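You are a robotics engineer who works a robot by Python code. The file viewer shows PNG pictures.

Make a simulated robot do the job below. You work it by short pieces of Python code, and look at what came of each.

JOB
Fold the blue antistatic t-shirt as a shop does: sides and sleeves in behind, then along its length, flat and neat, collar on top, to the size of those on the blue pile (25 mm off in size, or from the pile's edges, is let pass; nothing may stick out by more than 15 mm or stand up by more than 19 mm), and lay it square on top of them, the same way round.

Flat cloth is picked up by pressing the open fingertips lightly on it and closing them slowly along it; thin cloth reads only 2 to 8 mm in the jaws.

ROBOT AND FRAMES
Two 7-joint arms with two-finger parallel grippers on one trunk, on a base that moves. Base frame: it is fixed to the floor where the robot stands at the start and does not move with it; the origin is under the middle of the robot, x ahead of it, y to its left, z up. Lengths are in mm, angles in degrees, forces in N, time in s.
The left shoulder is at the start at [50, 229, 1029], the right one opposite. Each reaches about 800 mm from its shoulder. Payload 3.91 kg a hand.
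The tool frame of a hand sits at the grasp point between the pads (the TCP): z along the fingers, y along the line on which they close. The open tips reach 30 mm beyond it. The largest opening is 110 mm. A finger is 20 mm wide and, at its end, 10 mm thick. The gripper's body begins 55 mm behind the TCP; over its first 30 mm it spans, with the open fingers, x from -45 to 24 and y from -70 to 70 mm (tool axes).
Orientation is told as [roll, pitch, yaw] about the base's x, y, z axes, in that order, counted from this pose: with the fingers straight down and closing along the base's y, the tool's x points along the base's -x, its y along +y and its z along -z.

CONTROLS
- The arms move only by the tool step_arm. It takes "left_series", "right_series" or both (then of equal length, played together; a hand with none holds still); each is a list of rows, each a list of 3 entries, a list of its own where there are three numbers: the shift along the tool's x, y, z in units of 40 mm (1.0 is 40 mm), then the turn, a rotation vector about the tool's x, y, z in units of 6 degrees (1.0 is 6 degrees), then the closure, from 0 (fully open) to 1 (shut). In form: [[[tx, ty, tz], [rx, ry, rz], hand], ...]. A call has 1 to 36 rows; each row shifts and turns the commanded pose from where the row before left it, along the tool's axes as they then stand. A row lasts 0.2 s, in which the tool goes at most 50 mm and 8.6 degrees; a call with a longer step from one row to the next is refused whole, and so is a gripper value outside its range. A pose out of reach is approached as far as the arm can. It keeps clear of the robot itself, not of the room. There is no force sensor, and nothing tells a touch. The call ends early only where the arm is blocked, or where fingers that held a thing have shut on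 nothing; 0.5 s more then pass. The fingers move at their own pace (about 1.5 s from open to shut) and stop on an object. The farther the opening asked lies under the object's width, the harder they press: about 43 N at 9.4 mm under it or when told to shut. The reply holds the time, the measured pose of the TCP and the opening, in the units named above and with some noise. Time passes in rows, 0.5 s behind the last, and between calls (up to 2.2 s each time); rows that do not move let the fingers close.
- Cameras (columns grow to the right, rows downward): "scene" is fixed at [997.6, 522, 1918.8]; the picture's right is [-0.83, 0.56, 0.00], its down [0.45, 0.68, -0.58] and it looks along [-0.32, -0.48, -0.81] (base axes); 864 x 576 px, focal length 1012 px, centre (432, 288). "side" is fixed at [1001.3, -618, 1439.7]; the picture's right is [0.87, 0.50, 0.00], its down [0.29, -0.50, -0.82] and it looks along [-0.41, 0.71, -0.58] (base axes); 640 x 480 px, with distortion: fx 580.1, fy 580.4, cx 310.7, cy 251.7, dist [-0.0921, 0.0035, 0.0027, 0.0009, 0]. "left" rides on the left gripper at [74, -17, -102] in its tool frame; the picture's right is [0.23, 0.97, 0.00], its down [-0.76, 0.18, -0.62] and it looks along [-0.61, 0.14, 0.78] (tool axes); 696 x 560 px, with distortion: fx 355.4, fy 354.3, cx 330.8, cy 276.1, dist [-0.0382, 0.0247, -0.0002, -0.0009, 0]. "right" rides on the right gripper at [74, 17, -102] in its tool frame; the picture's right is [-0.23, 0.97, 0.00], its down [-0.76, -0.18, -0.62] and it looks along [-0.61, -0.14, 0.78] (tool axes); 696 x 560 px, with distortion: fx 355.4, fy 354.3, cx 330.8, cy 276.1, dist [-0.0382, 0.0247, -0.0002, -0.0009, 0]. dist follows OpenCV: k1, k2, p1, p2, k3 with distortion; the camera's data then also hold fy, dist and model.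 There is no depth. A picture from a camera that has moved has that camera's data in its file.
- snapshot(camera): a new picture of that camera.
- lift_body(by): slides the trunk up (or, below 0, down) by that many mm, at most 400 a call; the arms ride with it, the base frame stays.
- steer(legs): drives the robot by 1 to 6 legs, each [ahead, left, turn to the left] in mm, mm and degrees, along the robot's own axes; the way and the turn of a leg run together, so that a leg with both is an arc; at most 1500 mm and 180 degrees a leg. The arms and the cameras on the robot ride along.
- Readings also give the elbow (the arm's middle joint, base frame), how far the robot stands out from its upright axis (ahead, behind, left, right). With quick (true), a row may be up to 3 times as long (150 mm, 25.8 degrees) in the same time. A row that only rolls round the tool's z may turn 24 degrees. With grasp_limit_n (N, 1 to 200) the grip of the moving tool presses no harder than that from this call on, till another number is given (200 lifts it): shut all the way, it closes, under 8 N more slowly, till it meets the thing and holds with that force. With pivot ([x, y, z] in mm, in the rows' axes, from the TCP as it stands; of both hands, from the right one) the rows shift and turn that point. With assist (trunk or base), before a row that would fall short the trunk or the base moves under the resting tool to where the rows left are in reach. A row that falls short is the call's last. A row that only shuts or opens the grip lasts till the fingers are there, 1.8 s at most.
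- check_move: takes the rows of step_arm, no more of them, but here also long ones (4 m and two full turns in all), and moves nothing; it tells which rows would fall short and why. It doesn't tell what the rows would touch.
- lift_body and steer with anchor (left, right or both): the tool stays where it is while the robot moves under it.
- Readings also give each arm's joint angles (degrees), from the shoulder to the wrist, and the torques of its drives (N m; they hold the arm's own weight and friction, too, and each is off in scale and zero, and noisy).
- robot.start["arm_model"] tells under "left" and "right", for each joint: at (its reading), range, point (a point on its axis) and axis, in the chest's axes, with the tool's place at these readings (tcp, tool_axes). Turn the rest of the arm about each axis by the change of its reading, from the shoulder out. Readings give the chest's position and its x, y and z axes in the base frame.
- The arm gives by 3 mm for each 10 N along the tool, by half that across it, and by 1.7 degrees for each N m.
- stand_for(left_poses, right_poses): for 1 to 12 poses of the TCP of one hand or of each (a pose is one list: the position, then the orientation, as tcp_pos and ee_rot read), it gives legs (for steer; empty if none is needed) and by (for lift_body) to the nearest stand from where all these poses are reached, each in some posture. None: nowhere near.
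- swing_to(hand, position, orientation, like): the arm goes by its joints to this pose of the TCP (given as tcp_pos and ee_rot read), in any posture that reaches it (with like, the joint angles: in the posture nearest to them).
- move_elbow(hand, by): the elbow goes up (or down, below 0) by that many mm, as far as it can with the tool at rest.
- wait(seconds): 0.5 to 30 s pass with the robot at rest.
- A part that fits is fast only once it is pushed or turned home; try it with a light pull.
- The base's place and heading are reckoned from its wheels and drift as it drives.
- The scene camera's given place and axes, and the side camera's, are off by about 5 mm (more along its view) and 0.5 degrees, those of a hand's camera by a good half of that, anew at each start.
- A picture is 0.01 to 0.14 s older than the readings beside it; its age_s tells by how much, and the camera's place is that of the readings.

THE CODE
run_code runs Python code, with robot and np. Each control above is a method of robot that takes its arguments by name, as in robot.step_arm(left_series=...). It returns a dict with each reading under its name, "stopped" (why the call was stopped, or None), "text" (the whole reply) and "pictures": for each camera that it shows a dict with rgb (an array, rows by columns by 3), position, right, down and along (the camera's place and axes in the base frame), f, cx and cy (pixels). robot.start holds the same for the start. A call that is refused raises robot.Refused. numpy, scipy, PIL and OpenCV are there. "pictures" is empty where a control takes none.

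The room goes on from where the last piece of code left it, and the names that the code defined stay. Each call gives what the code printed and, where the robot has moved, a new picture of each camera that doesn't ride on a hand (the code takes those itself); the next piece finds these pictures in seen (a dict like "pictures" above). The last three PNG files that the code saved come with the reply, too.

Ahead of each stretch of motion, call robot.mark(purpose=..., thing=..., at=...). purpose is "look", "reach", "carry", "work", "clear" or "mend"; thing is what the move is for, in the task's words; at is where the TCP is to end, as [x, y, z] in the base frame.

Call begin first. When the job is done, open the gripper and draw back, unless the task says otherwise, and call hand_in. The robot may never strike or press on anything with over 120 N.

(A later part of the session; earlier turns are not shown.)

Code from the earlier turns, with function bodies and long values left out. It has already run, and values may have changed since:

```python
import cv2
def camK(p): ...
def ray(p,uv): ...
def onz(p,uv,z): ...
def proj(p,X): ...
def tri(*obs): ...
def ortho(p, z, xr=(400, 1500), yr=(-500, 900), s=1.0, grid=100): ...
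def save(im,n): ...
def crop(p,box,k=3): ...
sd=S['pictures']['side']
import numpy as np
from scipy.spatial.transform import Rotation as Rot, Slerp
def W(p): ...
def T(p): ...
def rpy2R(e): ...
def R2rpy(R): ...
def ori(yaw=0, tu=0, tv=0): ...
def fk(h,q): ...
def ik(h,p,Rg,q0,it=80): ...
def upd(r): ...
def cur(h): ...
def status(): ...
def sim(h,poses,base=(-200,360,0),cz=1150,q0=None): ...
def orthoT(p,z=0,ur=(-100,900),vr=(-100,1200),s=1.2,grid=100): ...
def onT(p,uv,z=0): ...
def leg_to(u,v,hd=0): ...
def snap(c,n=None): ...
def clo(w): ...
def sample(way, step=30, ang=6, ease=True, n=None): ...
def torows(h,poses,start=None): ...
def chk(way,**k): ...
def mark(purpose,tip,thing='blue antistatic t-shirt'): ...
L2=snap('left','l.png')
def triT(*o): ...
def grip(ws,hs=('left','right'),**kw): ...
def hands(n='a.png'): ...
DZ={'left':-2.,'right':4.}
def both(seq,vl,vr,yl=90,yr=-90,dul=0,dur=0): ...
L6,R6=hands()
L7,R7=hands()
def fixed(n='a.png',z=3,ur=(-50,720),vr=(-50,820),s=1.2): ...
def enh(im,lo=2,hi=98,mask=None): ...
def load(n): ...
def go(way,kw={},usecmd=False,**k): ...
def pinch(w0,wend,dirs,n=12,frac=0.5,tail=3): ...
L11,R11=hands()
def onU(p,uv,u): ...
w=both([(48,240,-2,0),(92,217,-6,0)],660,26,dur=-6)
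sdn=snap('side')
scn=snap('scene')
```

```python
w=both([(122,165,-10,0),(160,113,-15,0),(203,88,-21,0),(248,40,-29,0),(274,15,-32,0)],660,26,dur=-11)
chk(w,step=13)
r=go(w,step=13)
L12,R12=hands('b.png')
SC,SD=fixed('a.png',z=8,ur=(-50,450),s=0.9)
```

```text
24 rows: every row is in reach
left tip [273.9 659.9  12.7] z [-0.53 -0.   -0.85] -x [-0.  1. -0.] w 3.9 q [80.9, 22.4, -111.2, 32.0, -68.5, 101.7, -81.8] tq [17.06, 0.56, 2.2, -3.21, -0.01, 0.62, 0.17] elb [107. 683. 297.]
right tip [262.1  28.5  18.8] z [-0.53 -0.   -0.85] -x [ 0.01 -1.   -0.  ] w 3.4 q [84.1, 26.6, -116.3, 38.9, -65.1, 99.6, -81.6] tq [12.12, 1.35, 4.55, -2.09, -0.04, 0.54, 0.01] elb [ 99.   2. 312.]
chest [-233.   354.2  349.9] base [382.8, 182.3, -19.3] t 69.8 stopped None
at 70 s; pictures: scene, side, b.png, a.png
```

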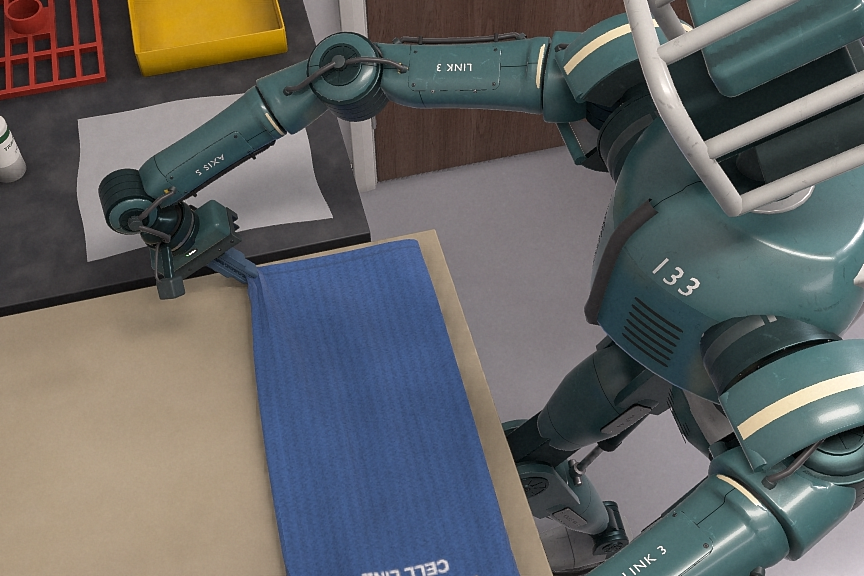

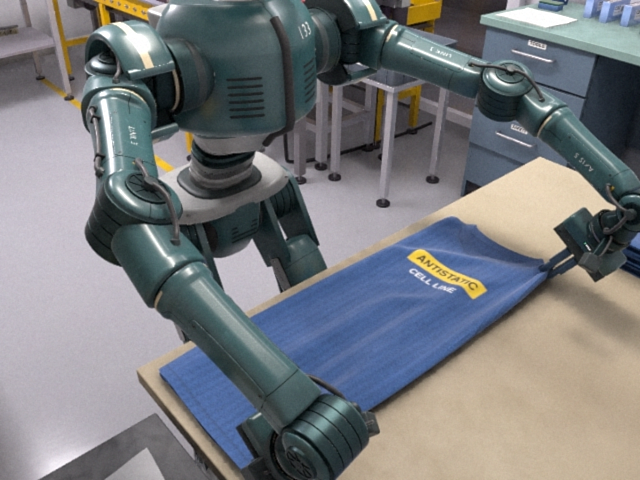

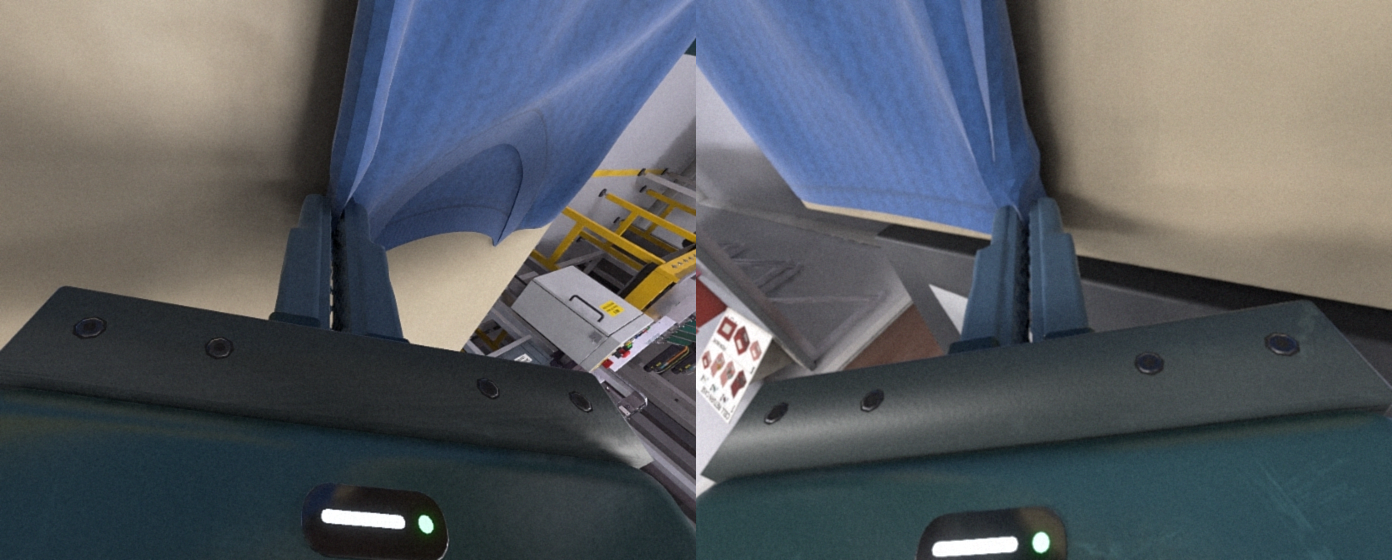

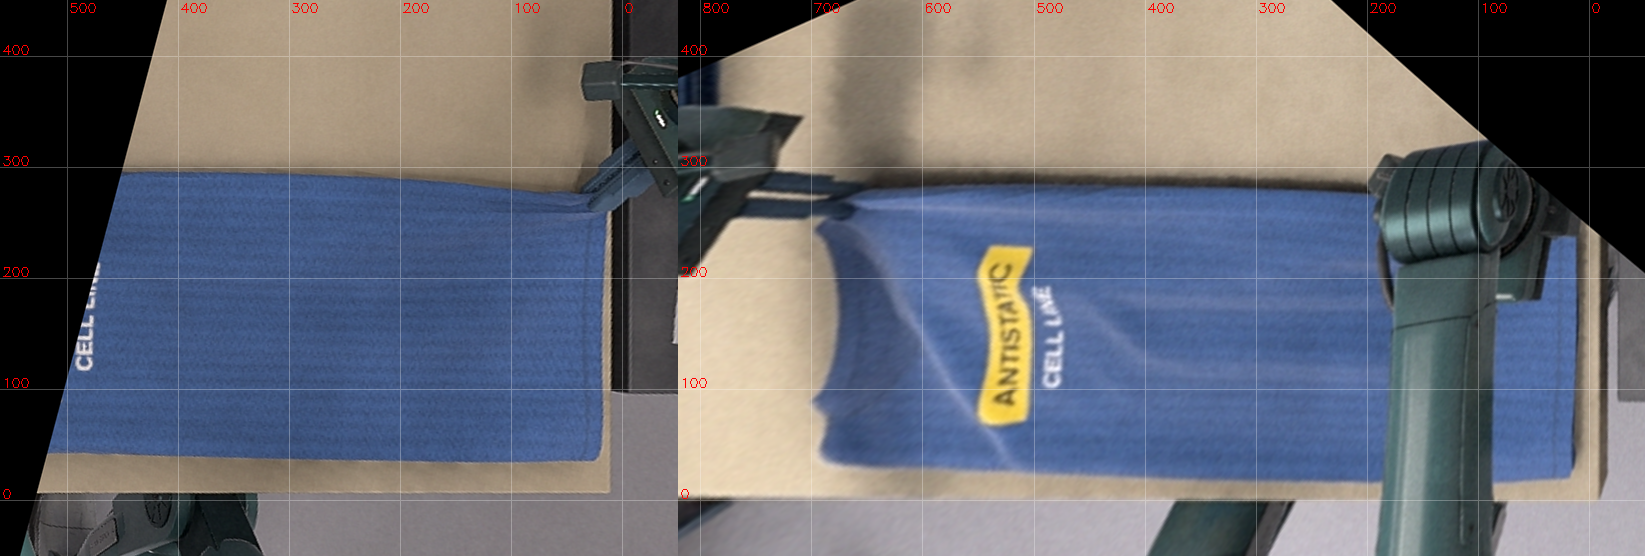

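```python
r=go({'left':[((286,658,11),ori(90,-30),1)],'right':[((279,29,17),ori(-90,-30),1)]},step=5,ease=False)
mark('clear',(290,658,14))
r=go({'left':[((287,658,13),ori(90,-29),clo(14)),((289,658,15),ori(90,-26),clo(26))],'right':[((280,29,19),ori(-90,-29),clo(14)),((282,29,21),ori(-90,-26),clo(26))]},n=3,ease=False)
mark('work',(314,660,2))
r=go({'left':[((300,660,16),ori(90,-10),clo(28)),((311,660,8),ori(90,0),clo(28)),((314,660,-1),ori(90,0),clo(28))],
      'right':[((293,27,22),ori(-90,-10),clo(28)),((304,26,14),ori(-90,0),clo(28)),((307,26,5),ori(-90,0),clo(28))]},step=6,ang=5)
L13,R13=hands('b.png')
SC,SD=fixed('a.png',z=8,ur=(-50,450),s=0.9)
```

```text
left tip [285.8 658.4  11.2] z [-0.5   0.   -0.87] -x [-0.  1.  0.] w 3.9 q [80.5, 20.1, -111.0, 27.7, -69.0, 100.9, -83.7] tq [17.69, 0.87, 2.01, -2.78, -0.08, 0.44, 0.27] elb [110. 671. 294.]
right tip [280.   27.9  17.1] z [-0.5   0.   -0.87] -x [-0. -1. -0.] w 3.4 q [82.5, 22.7, -115.8, 30.1, -65.2, 99.9, -85.3] tq [11.67, 0.92, 3.99, -2.81, -0.07, 0.56, -0.09] elb [105.  21. 303.]
chest [-233.2  354.1  349.9] base [382.8, 182.3, -19.3] t 71.1 stopped None
left tip [288.5 658.2  14.9] z [-0.44  0.   -0.9 ] -x [ 0.  1. -0.] w 25.6 q [83.2, 25.9, -110.6, 39.6, -69.9, 95.6, -78.2] tq [16.96, -0.19, 3.21, -2.98, 0.13, 0.48, 0.18] elb [102. 700. 309.]
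right tip [281.7  28.7  21.2] z [-0.44  0.   -0.9 ] -x [-0. -1. -0.] w 25.7 q [85.7, 28.1, -115.5, 41.7, -66.4, 94.5, -79.9] tq [11.4, 0.61, 5.4, -2.44, 0.18, 0.5, -0.08] elb [ 96.  -6. 320.]
chest [-232.9  354.2  349.9] base [382.9, 182.3, -19.3] t 72.3 stopped None
left tip [3.138e+02 6.601e+02 1.000e-01] z [-0.  0. -1.] -x [0.01 1.   0.  ] w 28.6 q [88.3, 41.7, -112.9, 71.2, -83.0, 66.9, -61.8] tq [14.29, -0.57, 4.6, -2.1, 0.02, 0.04, 0.2] elb [ 62. 775. 336.]
right tip [306.6  26.1   6.9] z [-0. -0. -1.] -x [-0. -1.  0.] w 28.9 q [92.4, 43.3, -118.8, 72.3, -79.3, 65.0, -63.9] tq [9.07, 0.2, 7.18, -1.85, -0.23, -0.24, -0.04] elb [ 54. -76. 351.]
chest [-233.6  354.1  350.5] base [382.8, 182.3, -19.3] t 74.6 stopped None
at 75 s; pictures: scene, side, b.png, a.png
```

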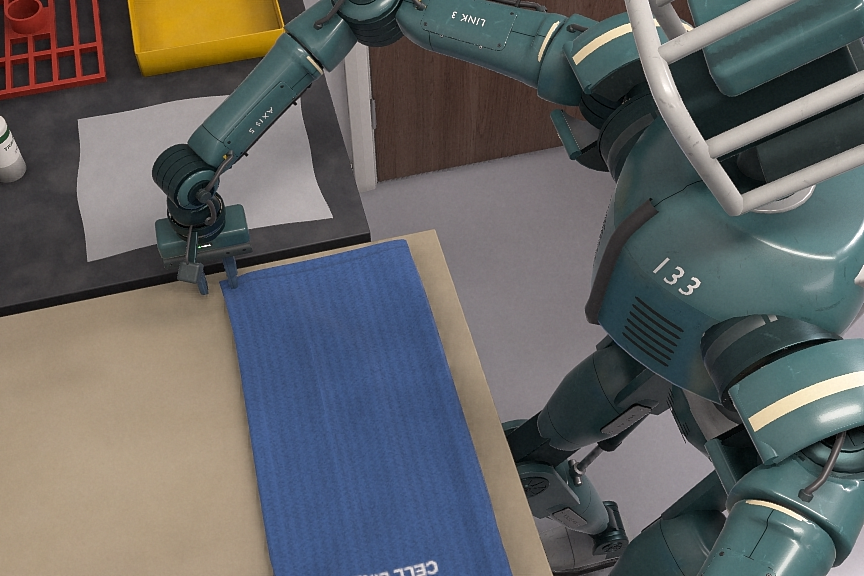

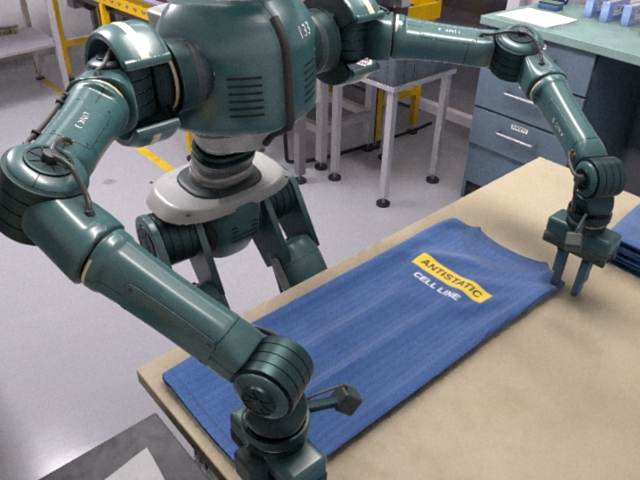

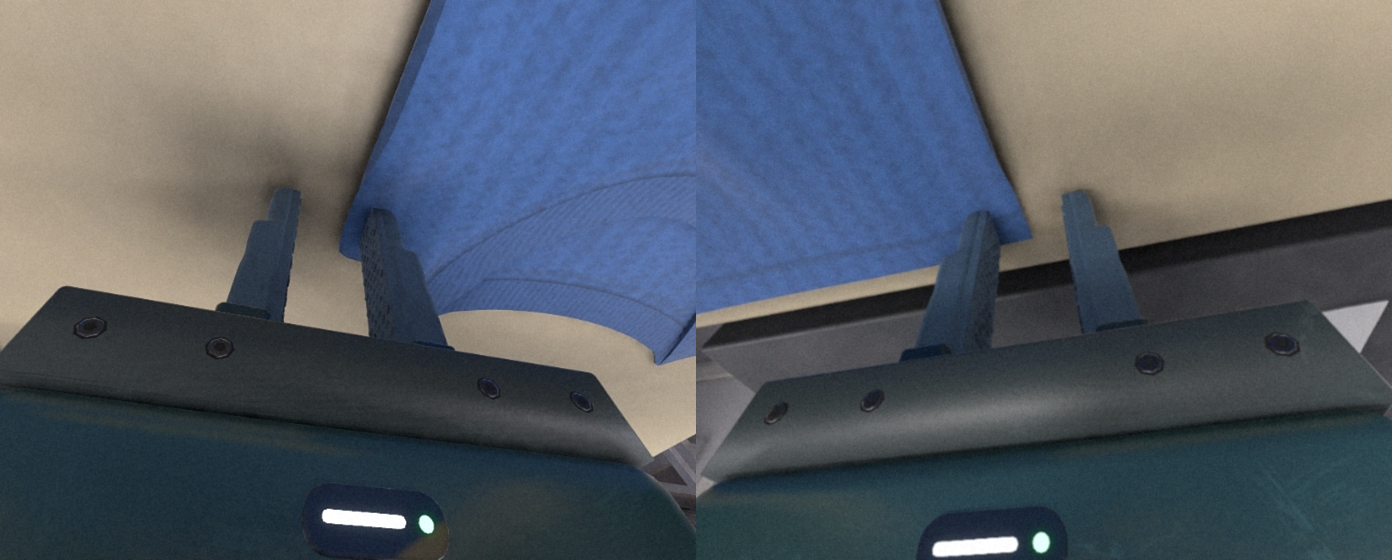

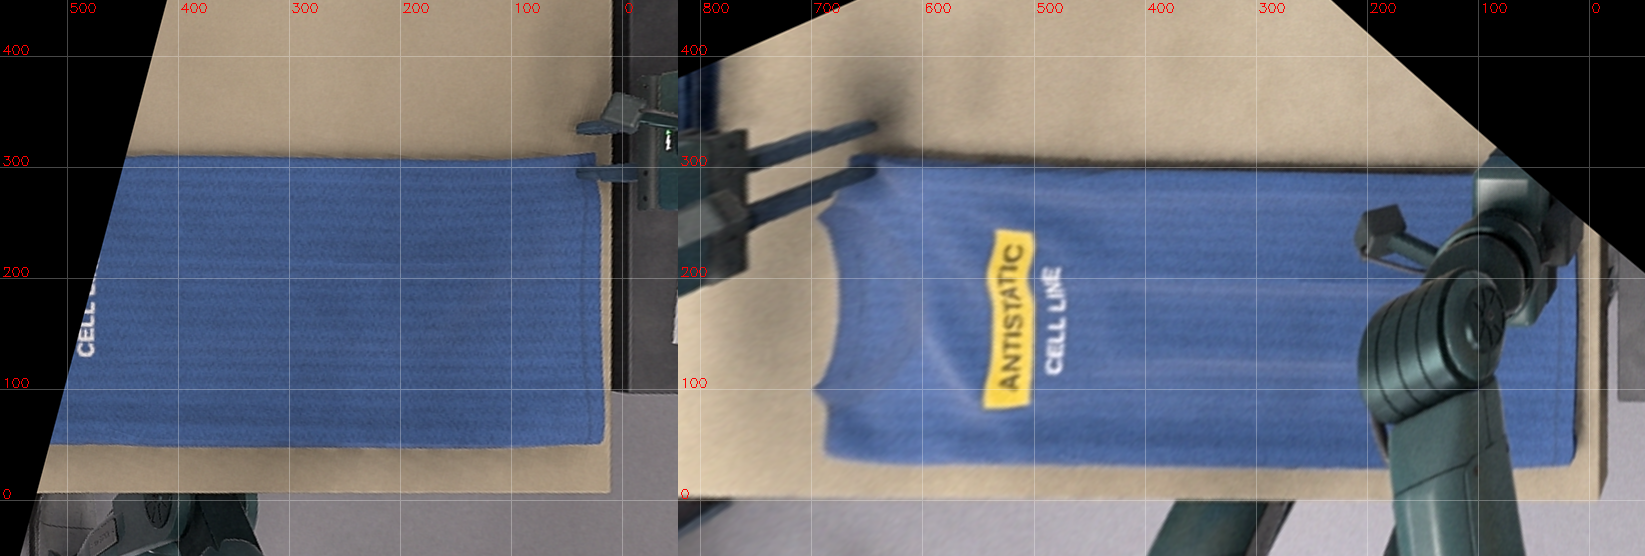

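```python
save(np.hstack([crop(L6,(100,150,300,320),5),crop(L2,(50,90,200,260),5)]),'a.png')
save(np.vstack([crop(L7,(0,200,140,340),6),crop(L11,(0,160,140,300),6)]),'b.png')
print('tip',triT((L2,(73,182)),(L6,(115,217))))
print('corner',triT((L2,(63,138)),(L6,(126,185))))
print('bottom corner',triT((L2,(79,118)),(L6,(148,166))))
a=orthoT(L2,45,(250,720),(750,1150),0.7,50); b=orthoT(L6,45,(250,720),(750,1150),0.7,50)
save(np.hstack([a,b]),'c.png')
```

```text
tip (array([653.1, 863.7,  37.2]), [1.4, 1.4])
corner (array([620.2, 803.6,  49.6]), [2.0, 2.0])
bottom corner (array([620.8, 796.6,   4.8]), [3.0, 3.0])
at 75 s; pictures: a.png, b.png, c.png
```

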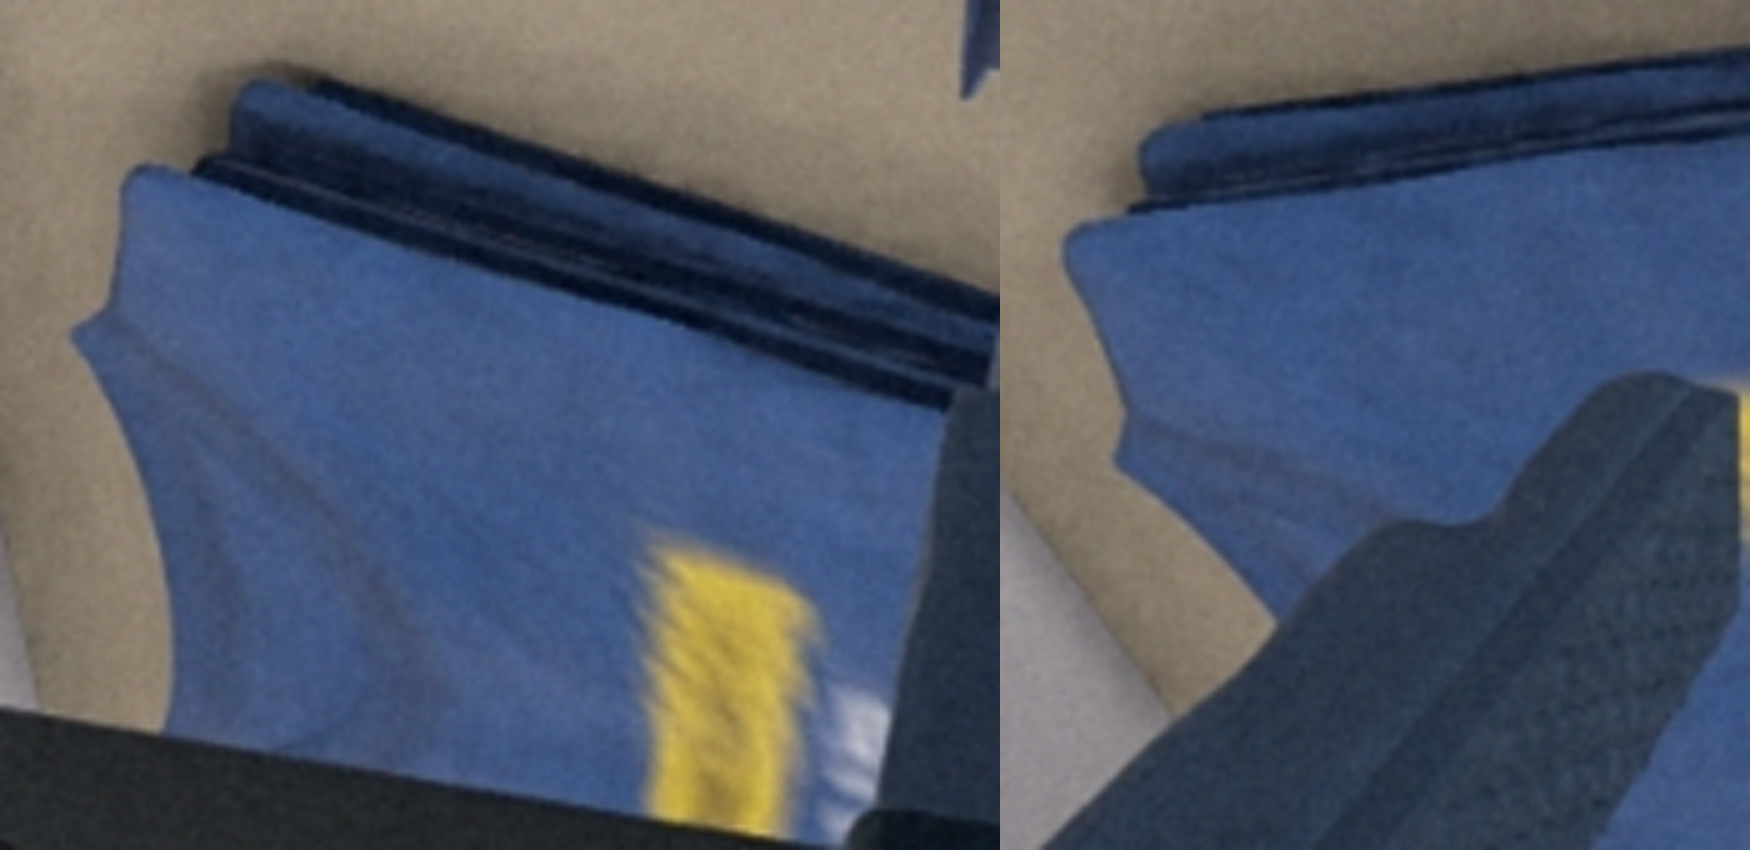

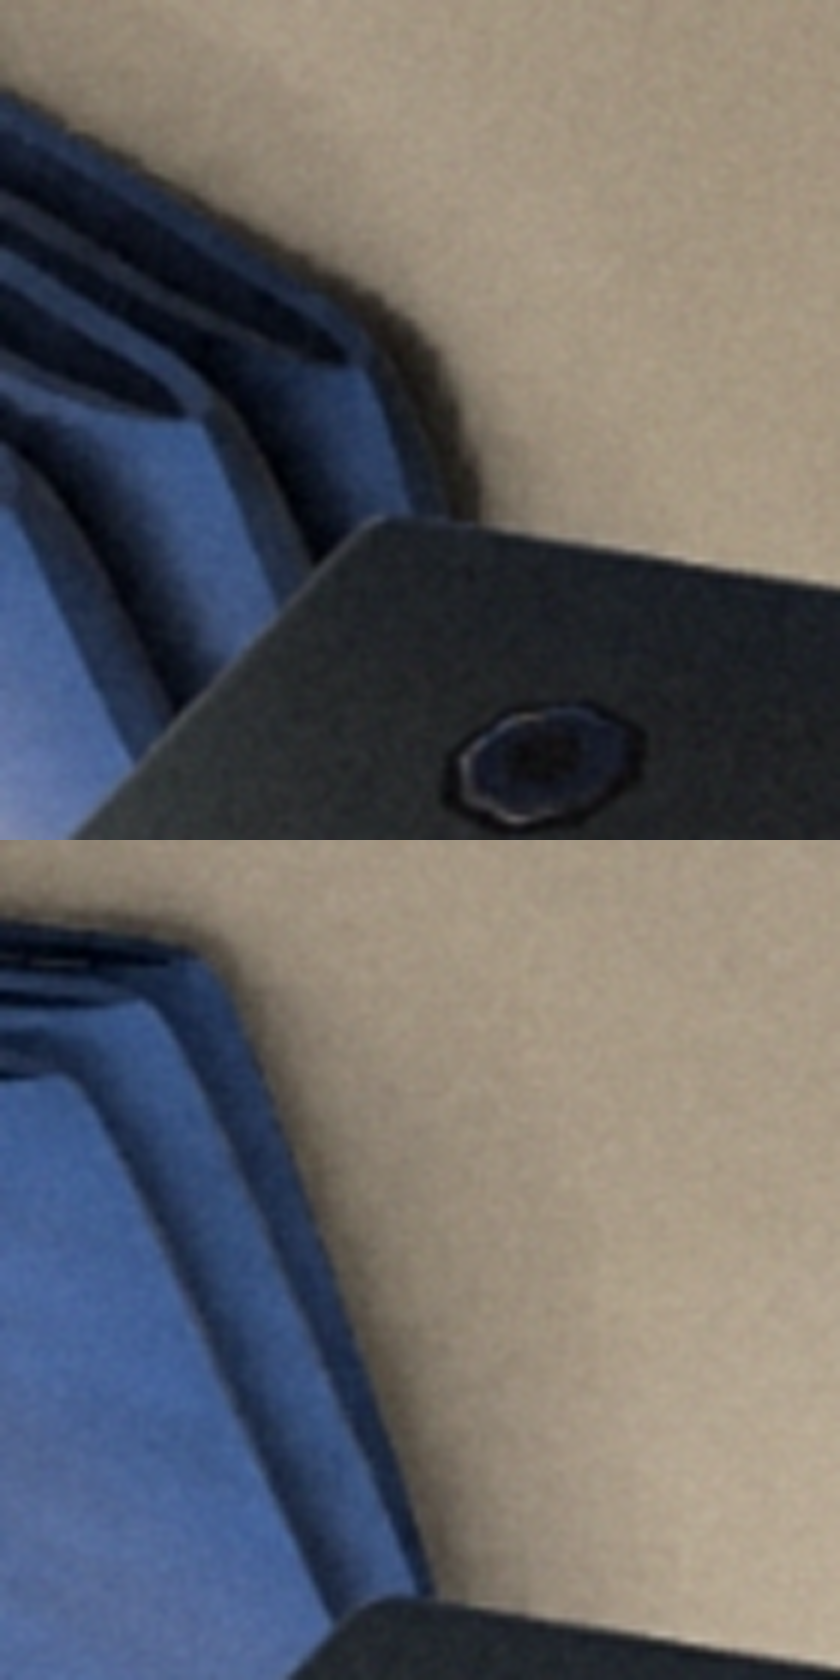

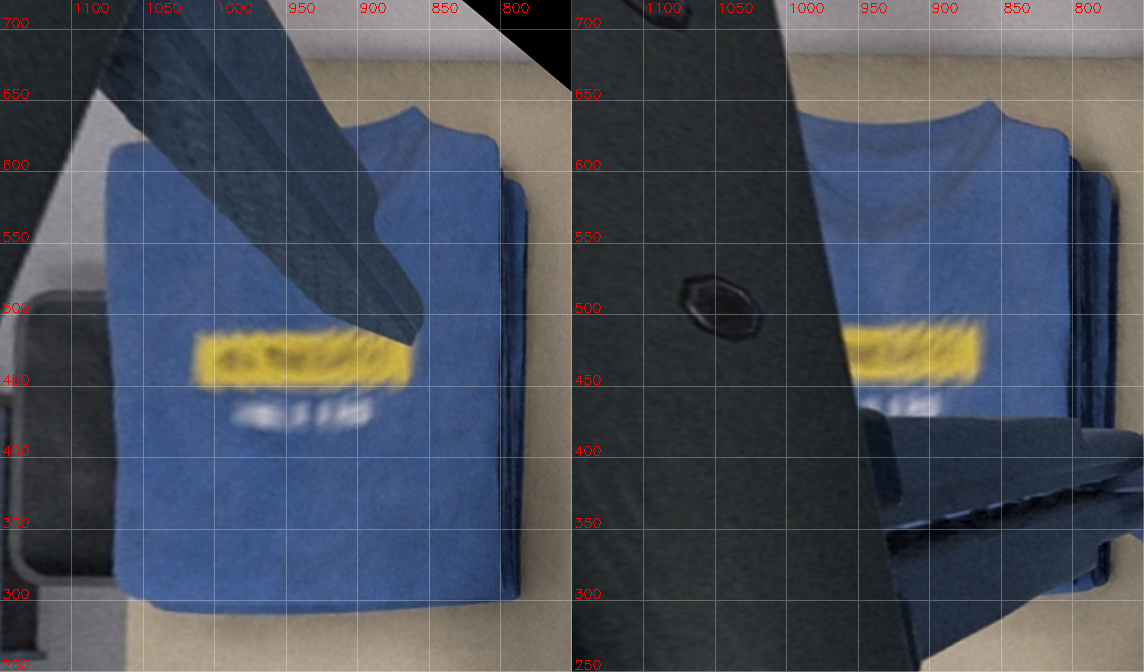

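```python
def pair(c,phi,lean,sp,w,dz=(0,0)):
    # c: midpoint of the fingertips; phi: heading of the collar (0 = +u, 90 = +v); lean: fingers toward the collar
    Rz=Rot.from_euler('z',phi,degrees=True).as_matrix(); c=np.array(c,float)
    return ((c+Rz@[0,sp/2,0]+[0,0,DZ['left']+dz[0]],Rz@ori(90,lean),clo(w)),(c+Rz@[0,-sp/2,0]+[0,0,DZ['right']+dz[1]],Rz@ori(-90,lean),clo(w)))
def pairs(L): 
    P=[pair(*a) for a in L]; return {'left':[p[0] for p in P],'right':[p[1] for p in P]}
w1={'left':[((314,660,35),ori(90),clo(30)),((150,540,90),ori(140),clo(55))],'right':[((307,26,41),ori(-90),clo(30)),((295,200,90),ori(-40),clo(55))]}
w2=pairs([((174,349,50),90,0,209,62)])
wa={h:w1[h]+w2[h] for h in w1}
chk(wa,step=35,ang=7)
w3=pairs([((174,349,0),90,0,209,62),((174,349,270),90,0,209,0),((190,349,270),60,0,209,0),((205,349,270),30,0,209,0),((220,349,270),0,0,209,0)])
wb={h:wa[h]+w3[h] for h in w1}
chk(wb,step=60,ang=15,ease=False)
print('cabinet foot',T(onz(sd,(465,195),0)),'stand feet',T(onz(sd,(383,203),0)),T(onz(sd,(432,180),0)),T(onz(sd,(334,176),0)))
```

```text
16 rows: every row is in reach
19 rows: every row is in reach
cabinet foot [-780.69739209 2033.2273049  -799.        ] stand feet [-994.56203328 1661.32936026 -799.        ] [-989.80054045 2029.46302079 -799.        ] [-1355.02967213  1669.92534578  -799.        ]
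at 75 s; pictures: scene, side
```

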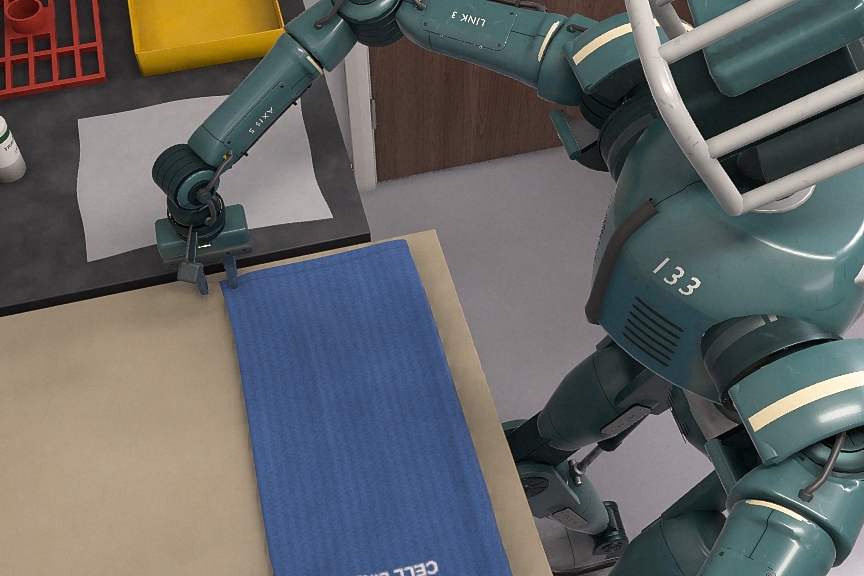

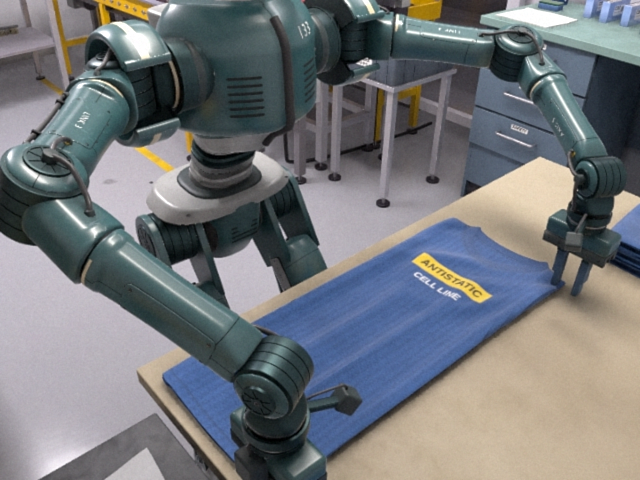

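```python
save(np.hstack([crop(SD,(290,360,390,460),8),crop(SC,(150,220,250,320),8)]),'a.png')
t,R=cur('right'); tcp=t-30*R[:,2]
im=crop(SD,(290,360,390,460),8).copy()
for x in (60,70,80,90,100,110,120):
    pts=proj(SD,[W(tcp+R@np.array([x,y,z])) for y,z in((17,-150),(17,-80))]); pts=((pts-[290,360]+0.5)*8).astype(int)
    cv2.line(im,tuple(pts[0].tolist()),tuple(pts[1].tolist()),(255,0,0),1); cv2.putText(im,str(x),tuple(pts[0].tolist()),0,0.4,(255,255,0),1)
p0=((proj(SD,W(tcp+R@np.array([74,17,-102])))[0]-[290,360]+0.5)*8).astype(int); cv2.circle(im,tuple(p0.tolist()),5,(0,255,0),2)
save(im,'b.png')
X,e=triT((SD,(347,401)),(SC,(190,272))); print(R.T@(X-tcp),e)
```

```text
[  78.58198868   23.95715129 -108.57929516] [5.0, 5.0]
at 75 s; pictures: a.png, b.png
```

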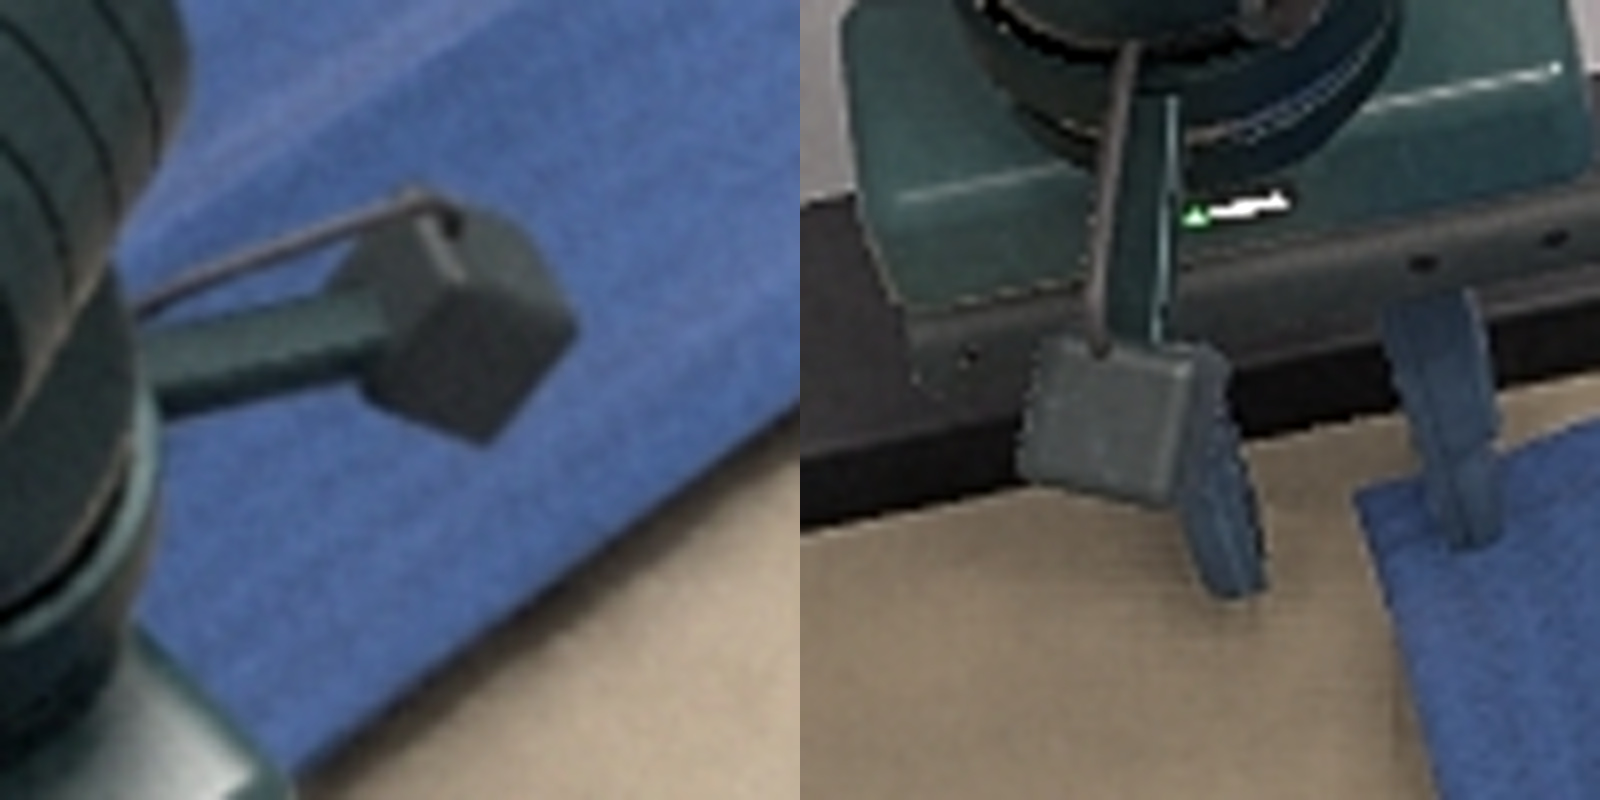

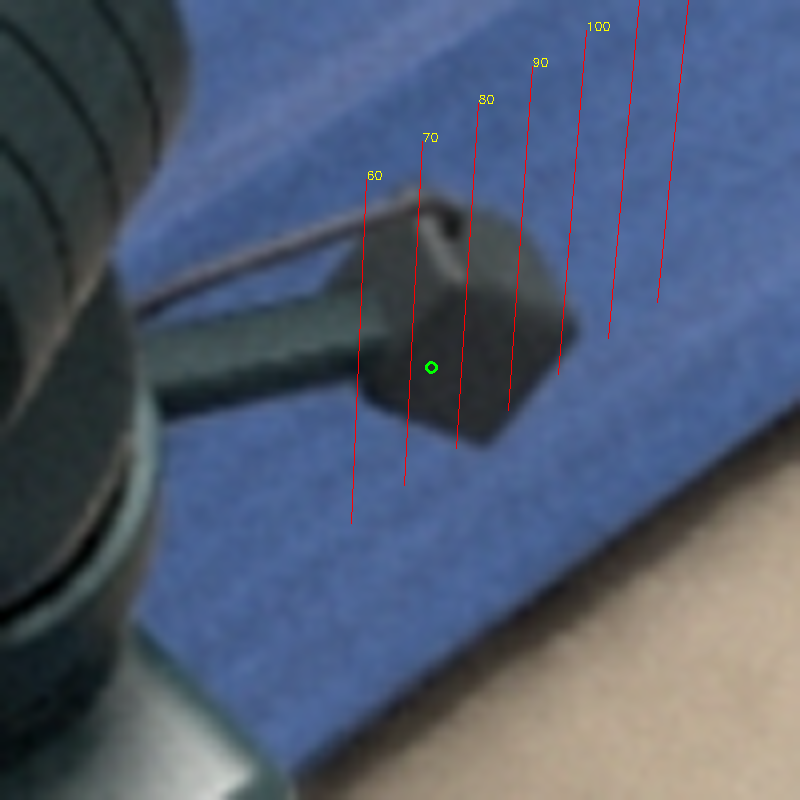

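```python
SPL=3
def pair(c,phi,lean,sp,w,dz=(0,0)):
    Rz=Rot.from_euler('z',phi,degrees=True).as_matrix(); c=np.array(c,float)
    Rl=Rot.from_euler('y',-lean,degrees=True).as_matrix()
    return ((c+Rz@[0,sp/2,0]+[0,0,DZ['left']+dz[0]],Rz@Rl@ori(90,0,-SPL),clo(w)),(c+Rz@[0,-sp/2,0]+[0,0,DZ['right']+dz[1]],Rz@Rl@ori(-90,0,SPL),clo(w)))
w1={'left':[((314,660,35),ori(90),clo(30)),((130,540,85),ori(145),clo(55))],'right':[((307,26,41),ori(-90),clo(30)),((298,190,85),ori(-35),clo(55))]}
w2=pairs([((174,349,45),90,0,213,62)])
wa={h:w1[h]+w2[h] for h in w1}
mark('reach',(68,349,4))
r=go(wa,step=32,ang=7)
L14,R14=hands('b.png')
SC,SD=fixed('a.png',z=8,ur=(-50,450),s=0.9)
save(np.hstack([orthoT(L14,8,(-20,400),(200,500),0.6,50),orthoT(R14,8,(-20,400),(200,500),0.6,50)]),'c.png')
```

```text
left tip [ 68.9 348.   42.6] z [ 0.06 -0.01 -1.  ] -x [-1.   -0.   -0.06] w 61.6 q [92.0, 11.8, -109.1, 118.7, -100.7, 73.4, 109.0] tq [11.7, 0.07, 5.33, -0.66, -0.23, -0.04, 0.17] elb [126. 627. 354.]
right tip [279.5 349.3  46.7] z [-0.05 -0.   -1.  ] -x [ 1.    0.   -0.05] w 61.2 q [90.8, 5.8, -108.2, 66.7, -79.4, 75.3, -121.4] tq [11.73, 0.8, 8.16, -0.69, -0.02, -0.12, 0.03] elb [126. 111. 348.]
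chest [-232.9  354.1  349.7] base [382.9, 182.3, -19.3] t 78.5 stopped None
at 78 s; pictures: scene, side, b.png, a.png, c.png
```

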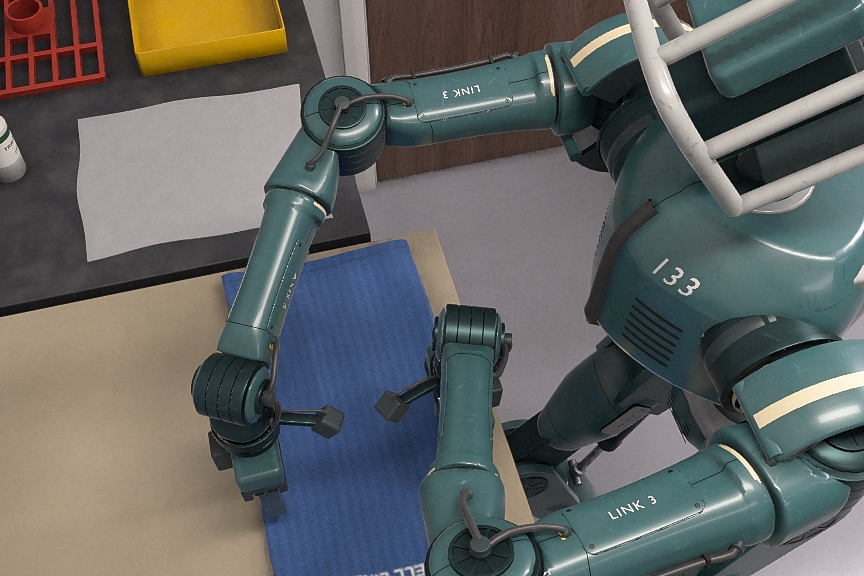

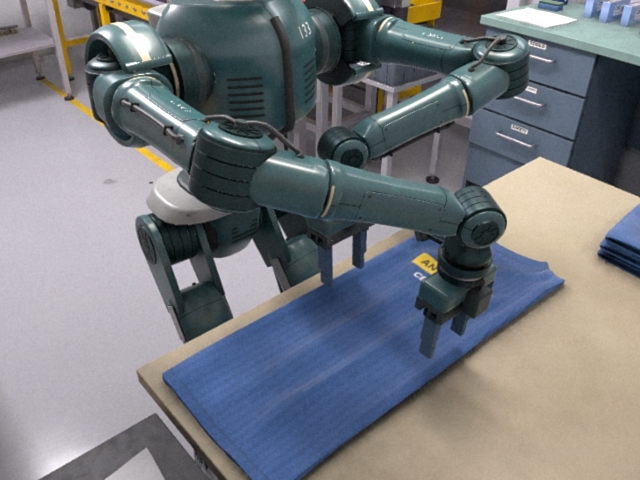

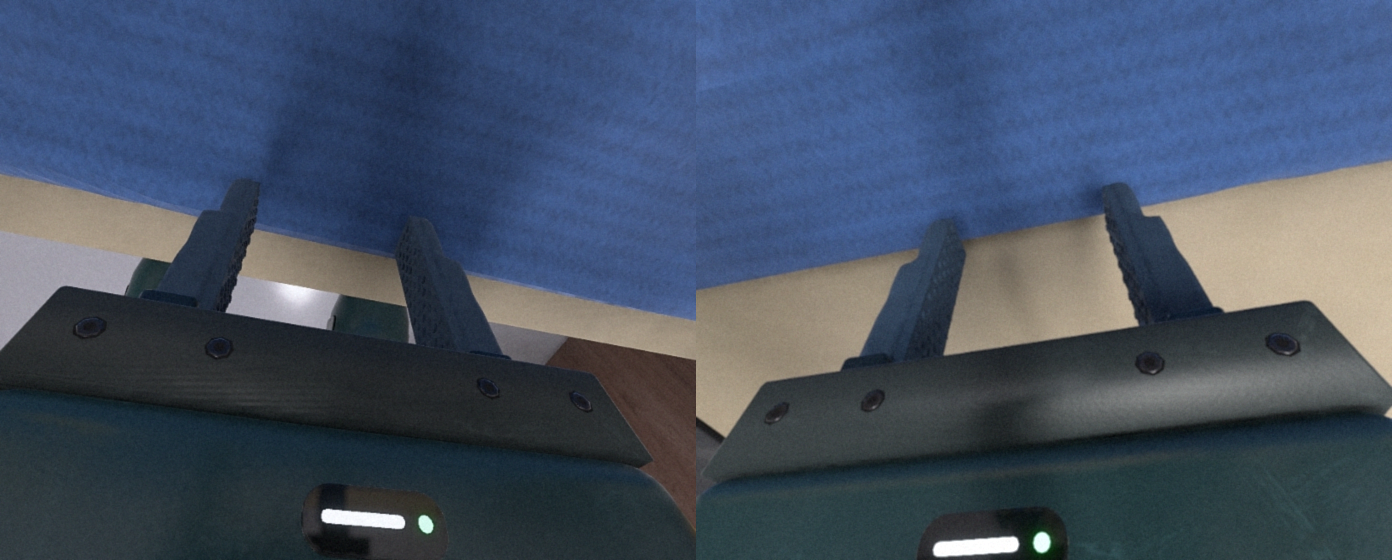

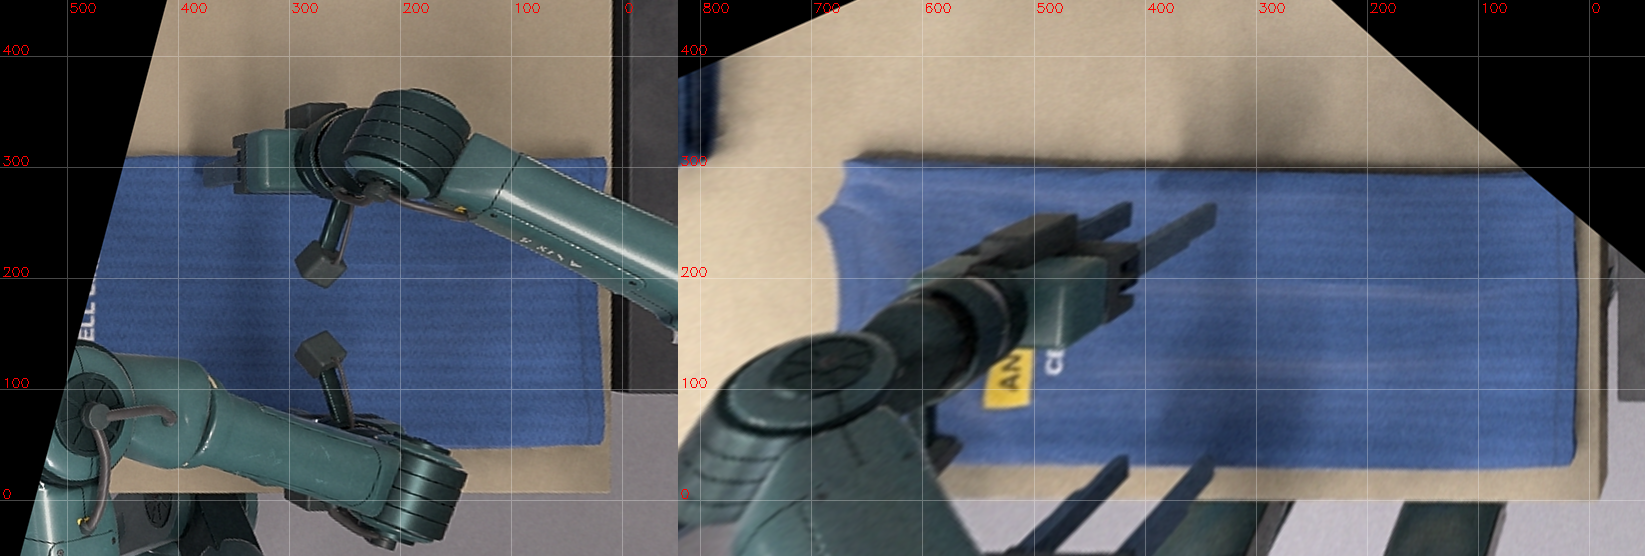

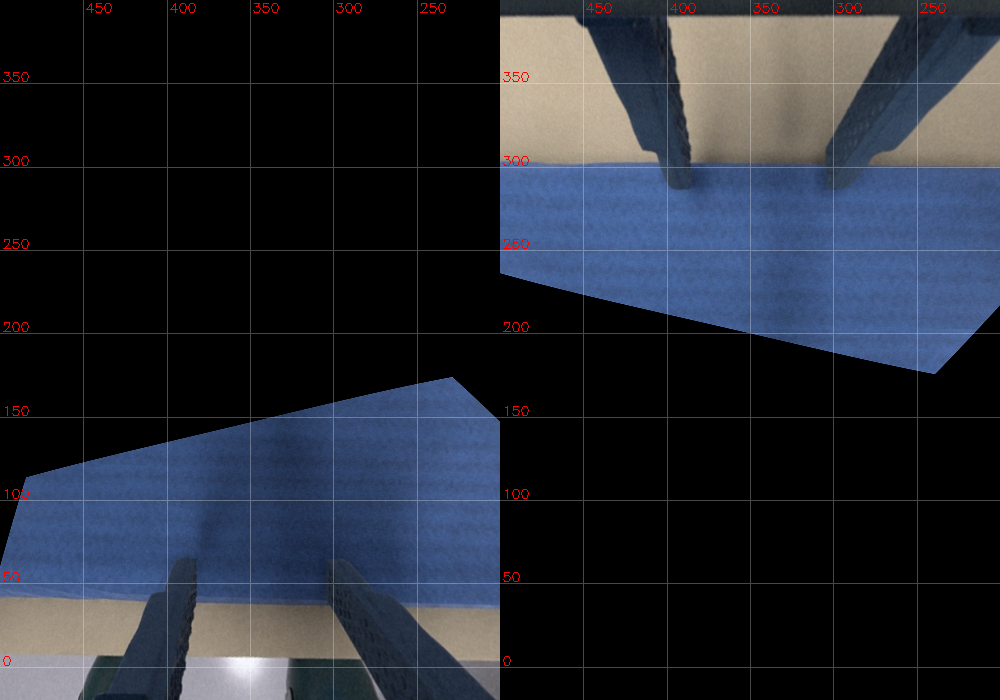

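```python
r=go(pairs([((170,349,20),89.3,0,207,62),((170,349,-2),89.3,0,207,62)]),step=10)
L15,R15=hands('b.png')
```

```text
left tip [ 66.3 349.9   1. ] z [ 0.05  0.   -1.  ] -x [-1.    0.01 -0.05] w 61.6 q [87.3, 10.7, -113.3, 115.8, -106.1, 71.0, 108.3] tq [9.18, -1.23, 2.27, -0.81, -0.04, -0.49, 0.22] elb [126. 621. 328.]
right tip [274.  348.2   6.6] z [-0.05  0.   -1.  ] -x [ 1.   -0.01 -0.05] w 61.1 q [86.6, 5.3, -109.9, 65.4, -81.7, 71.7, -120.9] tq [8.3, 0.3, 4.98, -0.29, -0.14, -0.54, 0.06] elb [126. 113. 325.]
chest [-234.5  354.4  350.3] base [382.8, 182.3, -19.3] t 80.4 stopped None
at 80 s; pictures: scene, side, b.png
```

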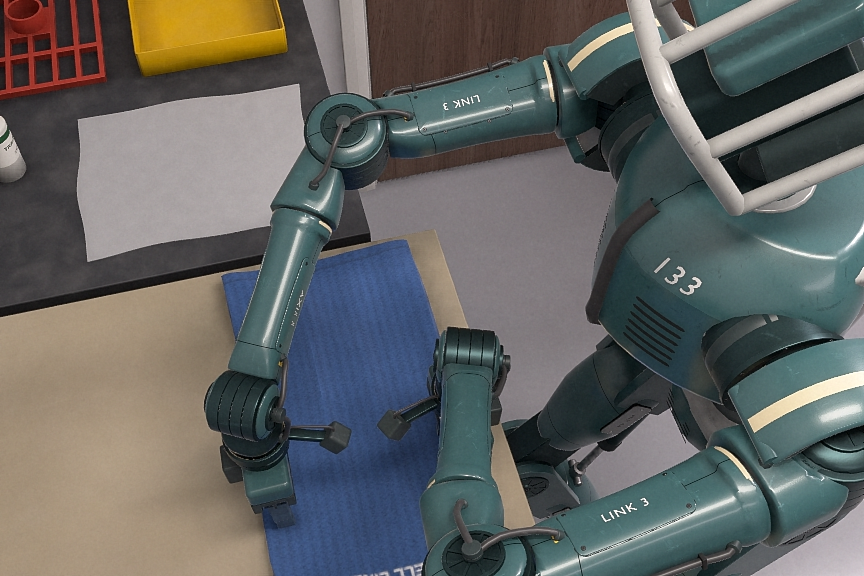

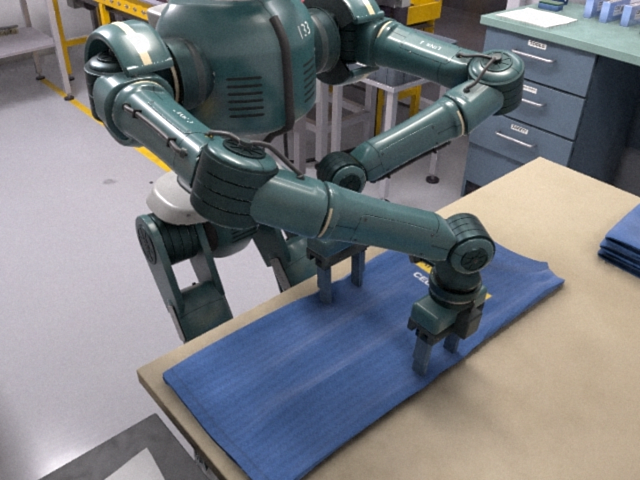

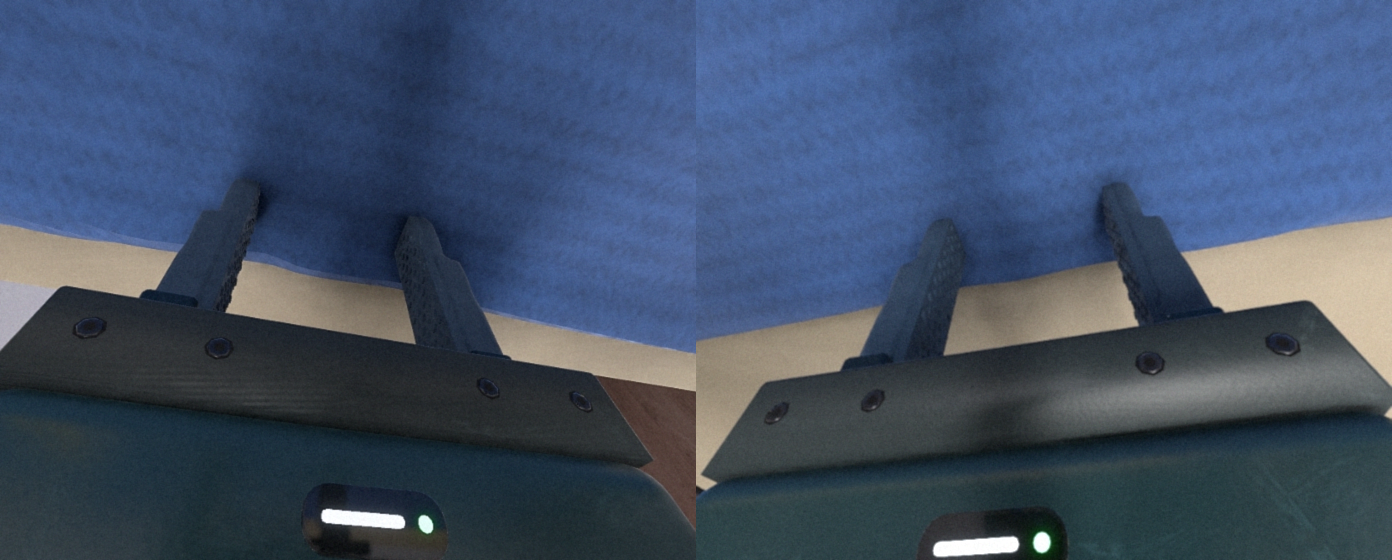

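```python
r=grip([55,48,41,34,27,20,13,0])
L16,R16=hands('b.png')
SC,SD=fixed('a.png',z=8,ur=(-50,450),s=0.9)
save(crop(SD,(290,240,490,400),6),'c.png')
```

```text
left tip [ 66.4 348.3   1.3] z [ 0.05 -0.   -1.  ] -x [-1.    0.02 -0.05] w 8.2 q [87.1, 10.7, -113.4, 115.7, -106.5, 70.7, 108.2] tq [9.02, -0.28, 1.64, -1.09, -0.05, 0.11, 0.23] elb [126. 621. 328.]
right tip [274.4 347.9   6.6] z [-0.05  0.   -1.  ] -x [ 1.   -0.01 -0.05] w 7.7 q [87.1, 5.2, -111.0, 65.7, -81.1, 70.8, -120.5] tq [8.29, 0.81, 4.27, -0.32, 0.13, 0.12, -0.01] elb [126. 114. 329.]
chest [-234.2  354.3  351.6] base [382.9, 182.3, -19.3] t 88.3 stopped None
at 88 s; pictures: scene, side, b.png, a.png, c.png
```

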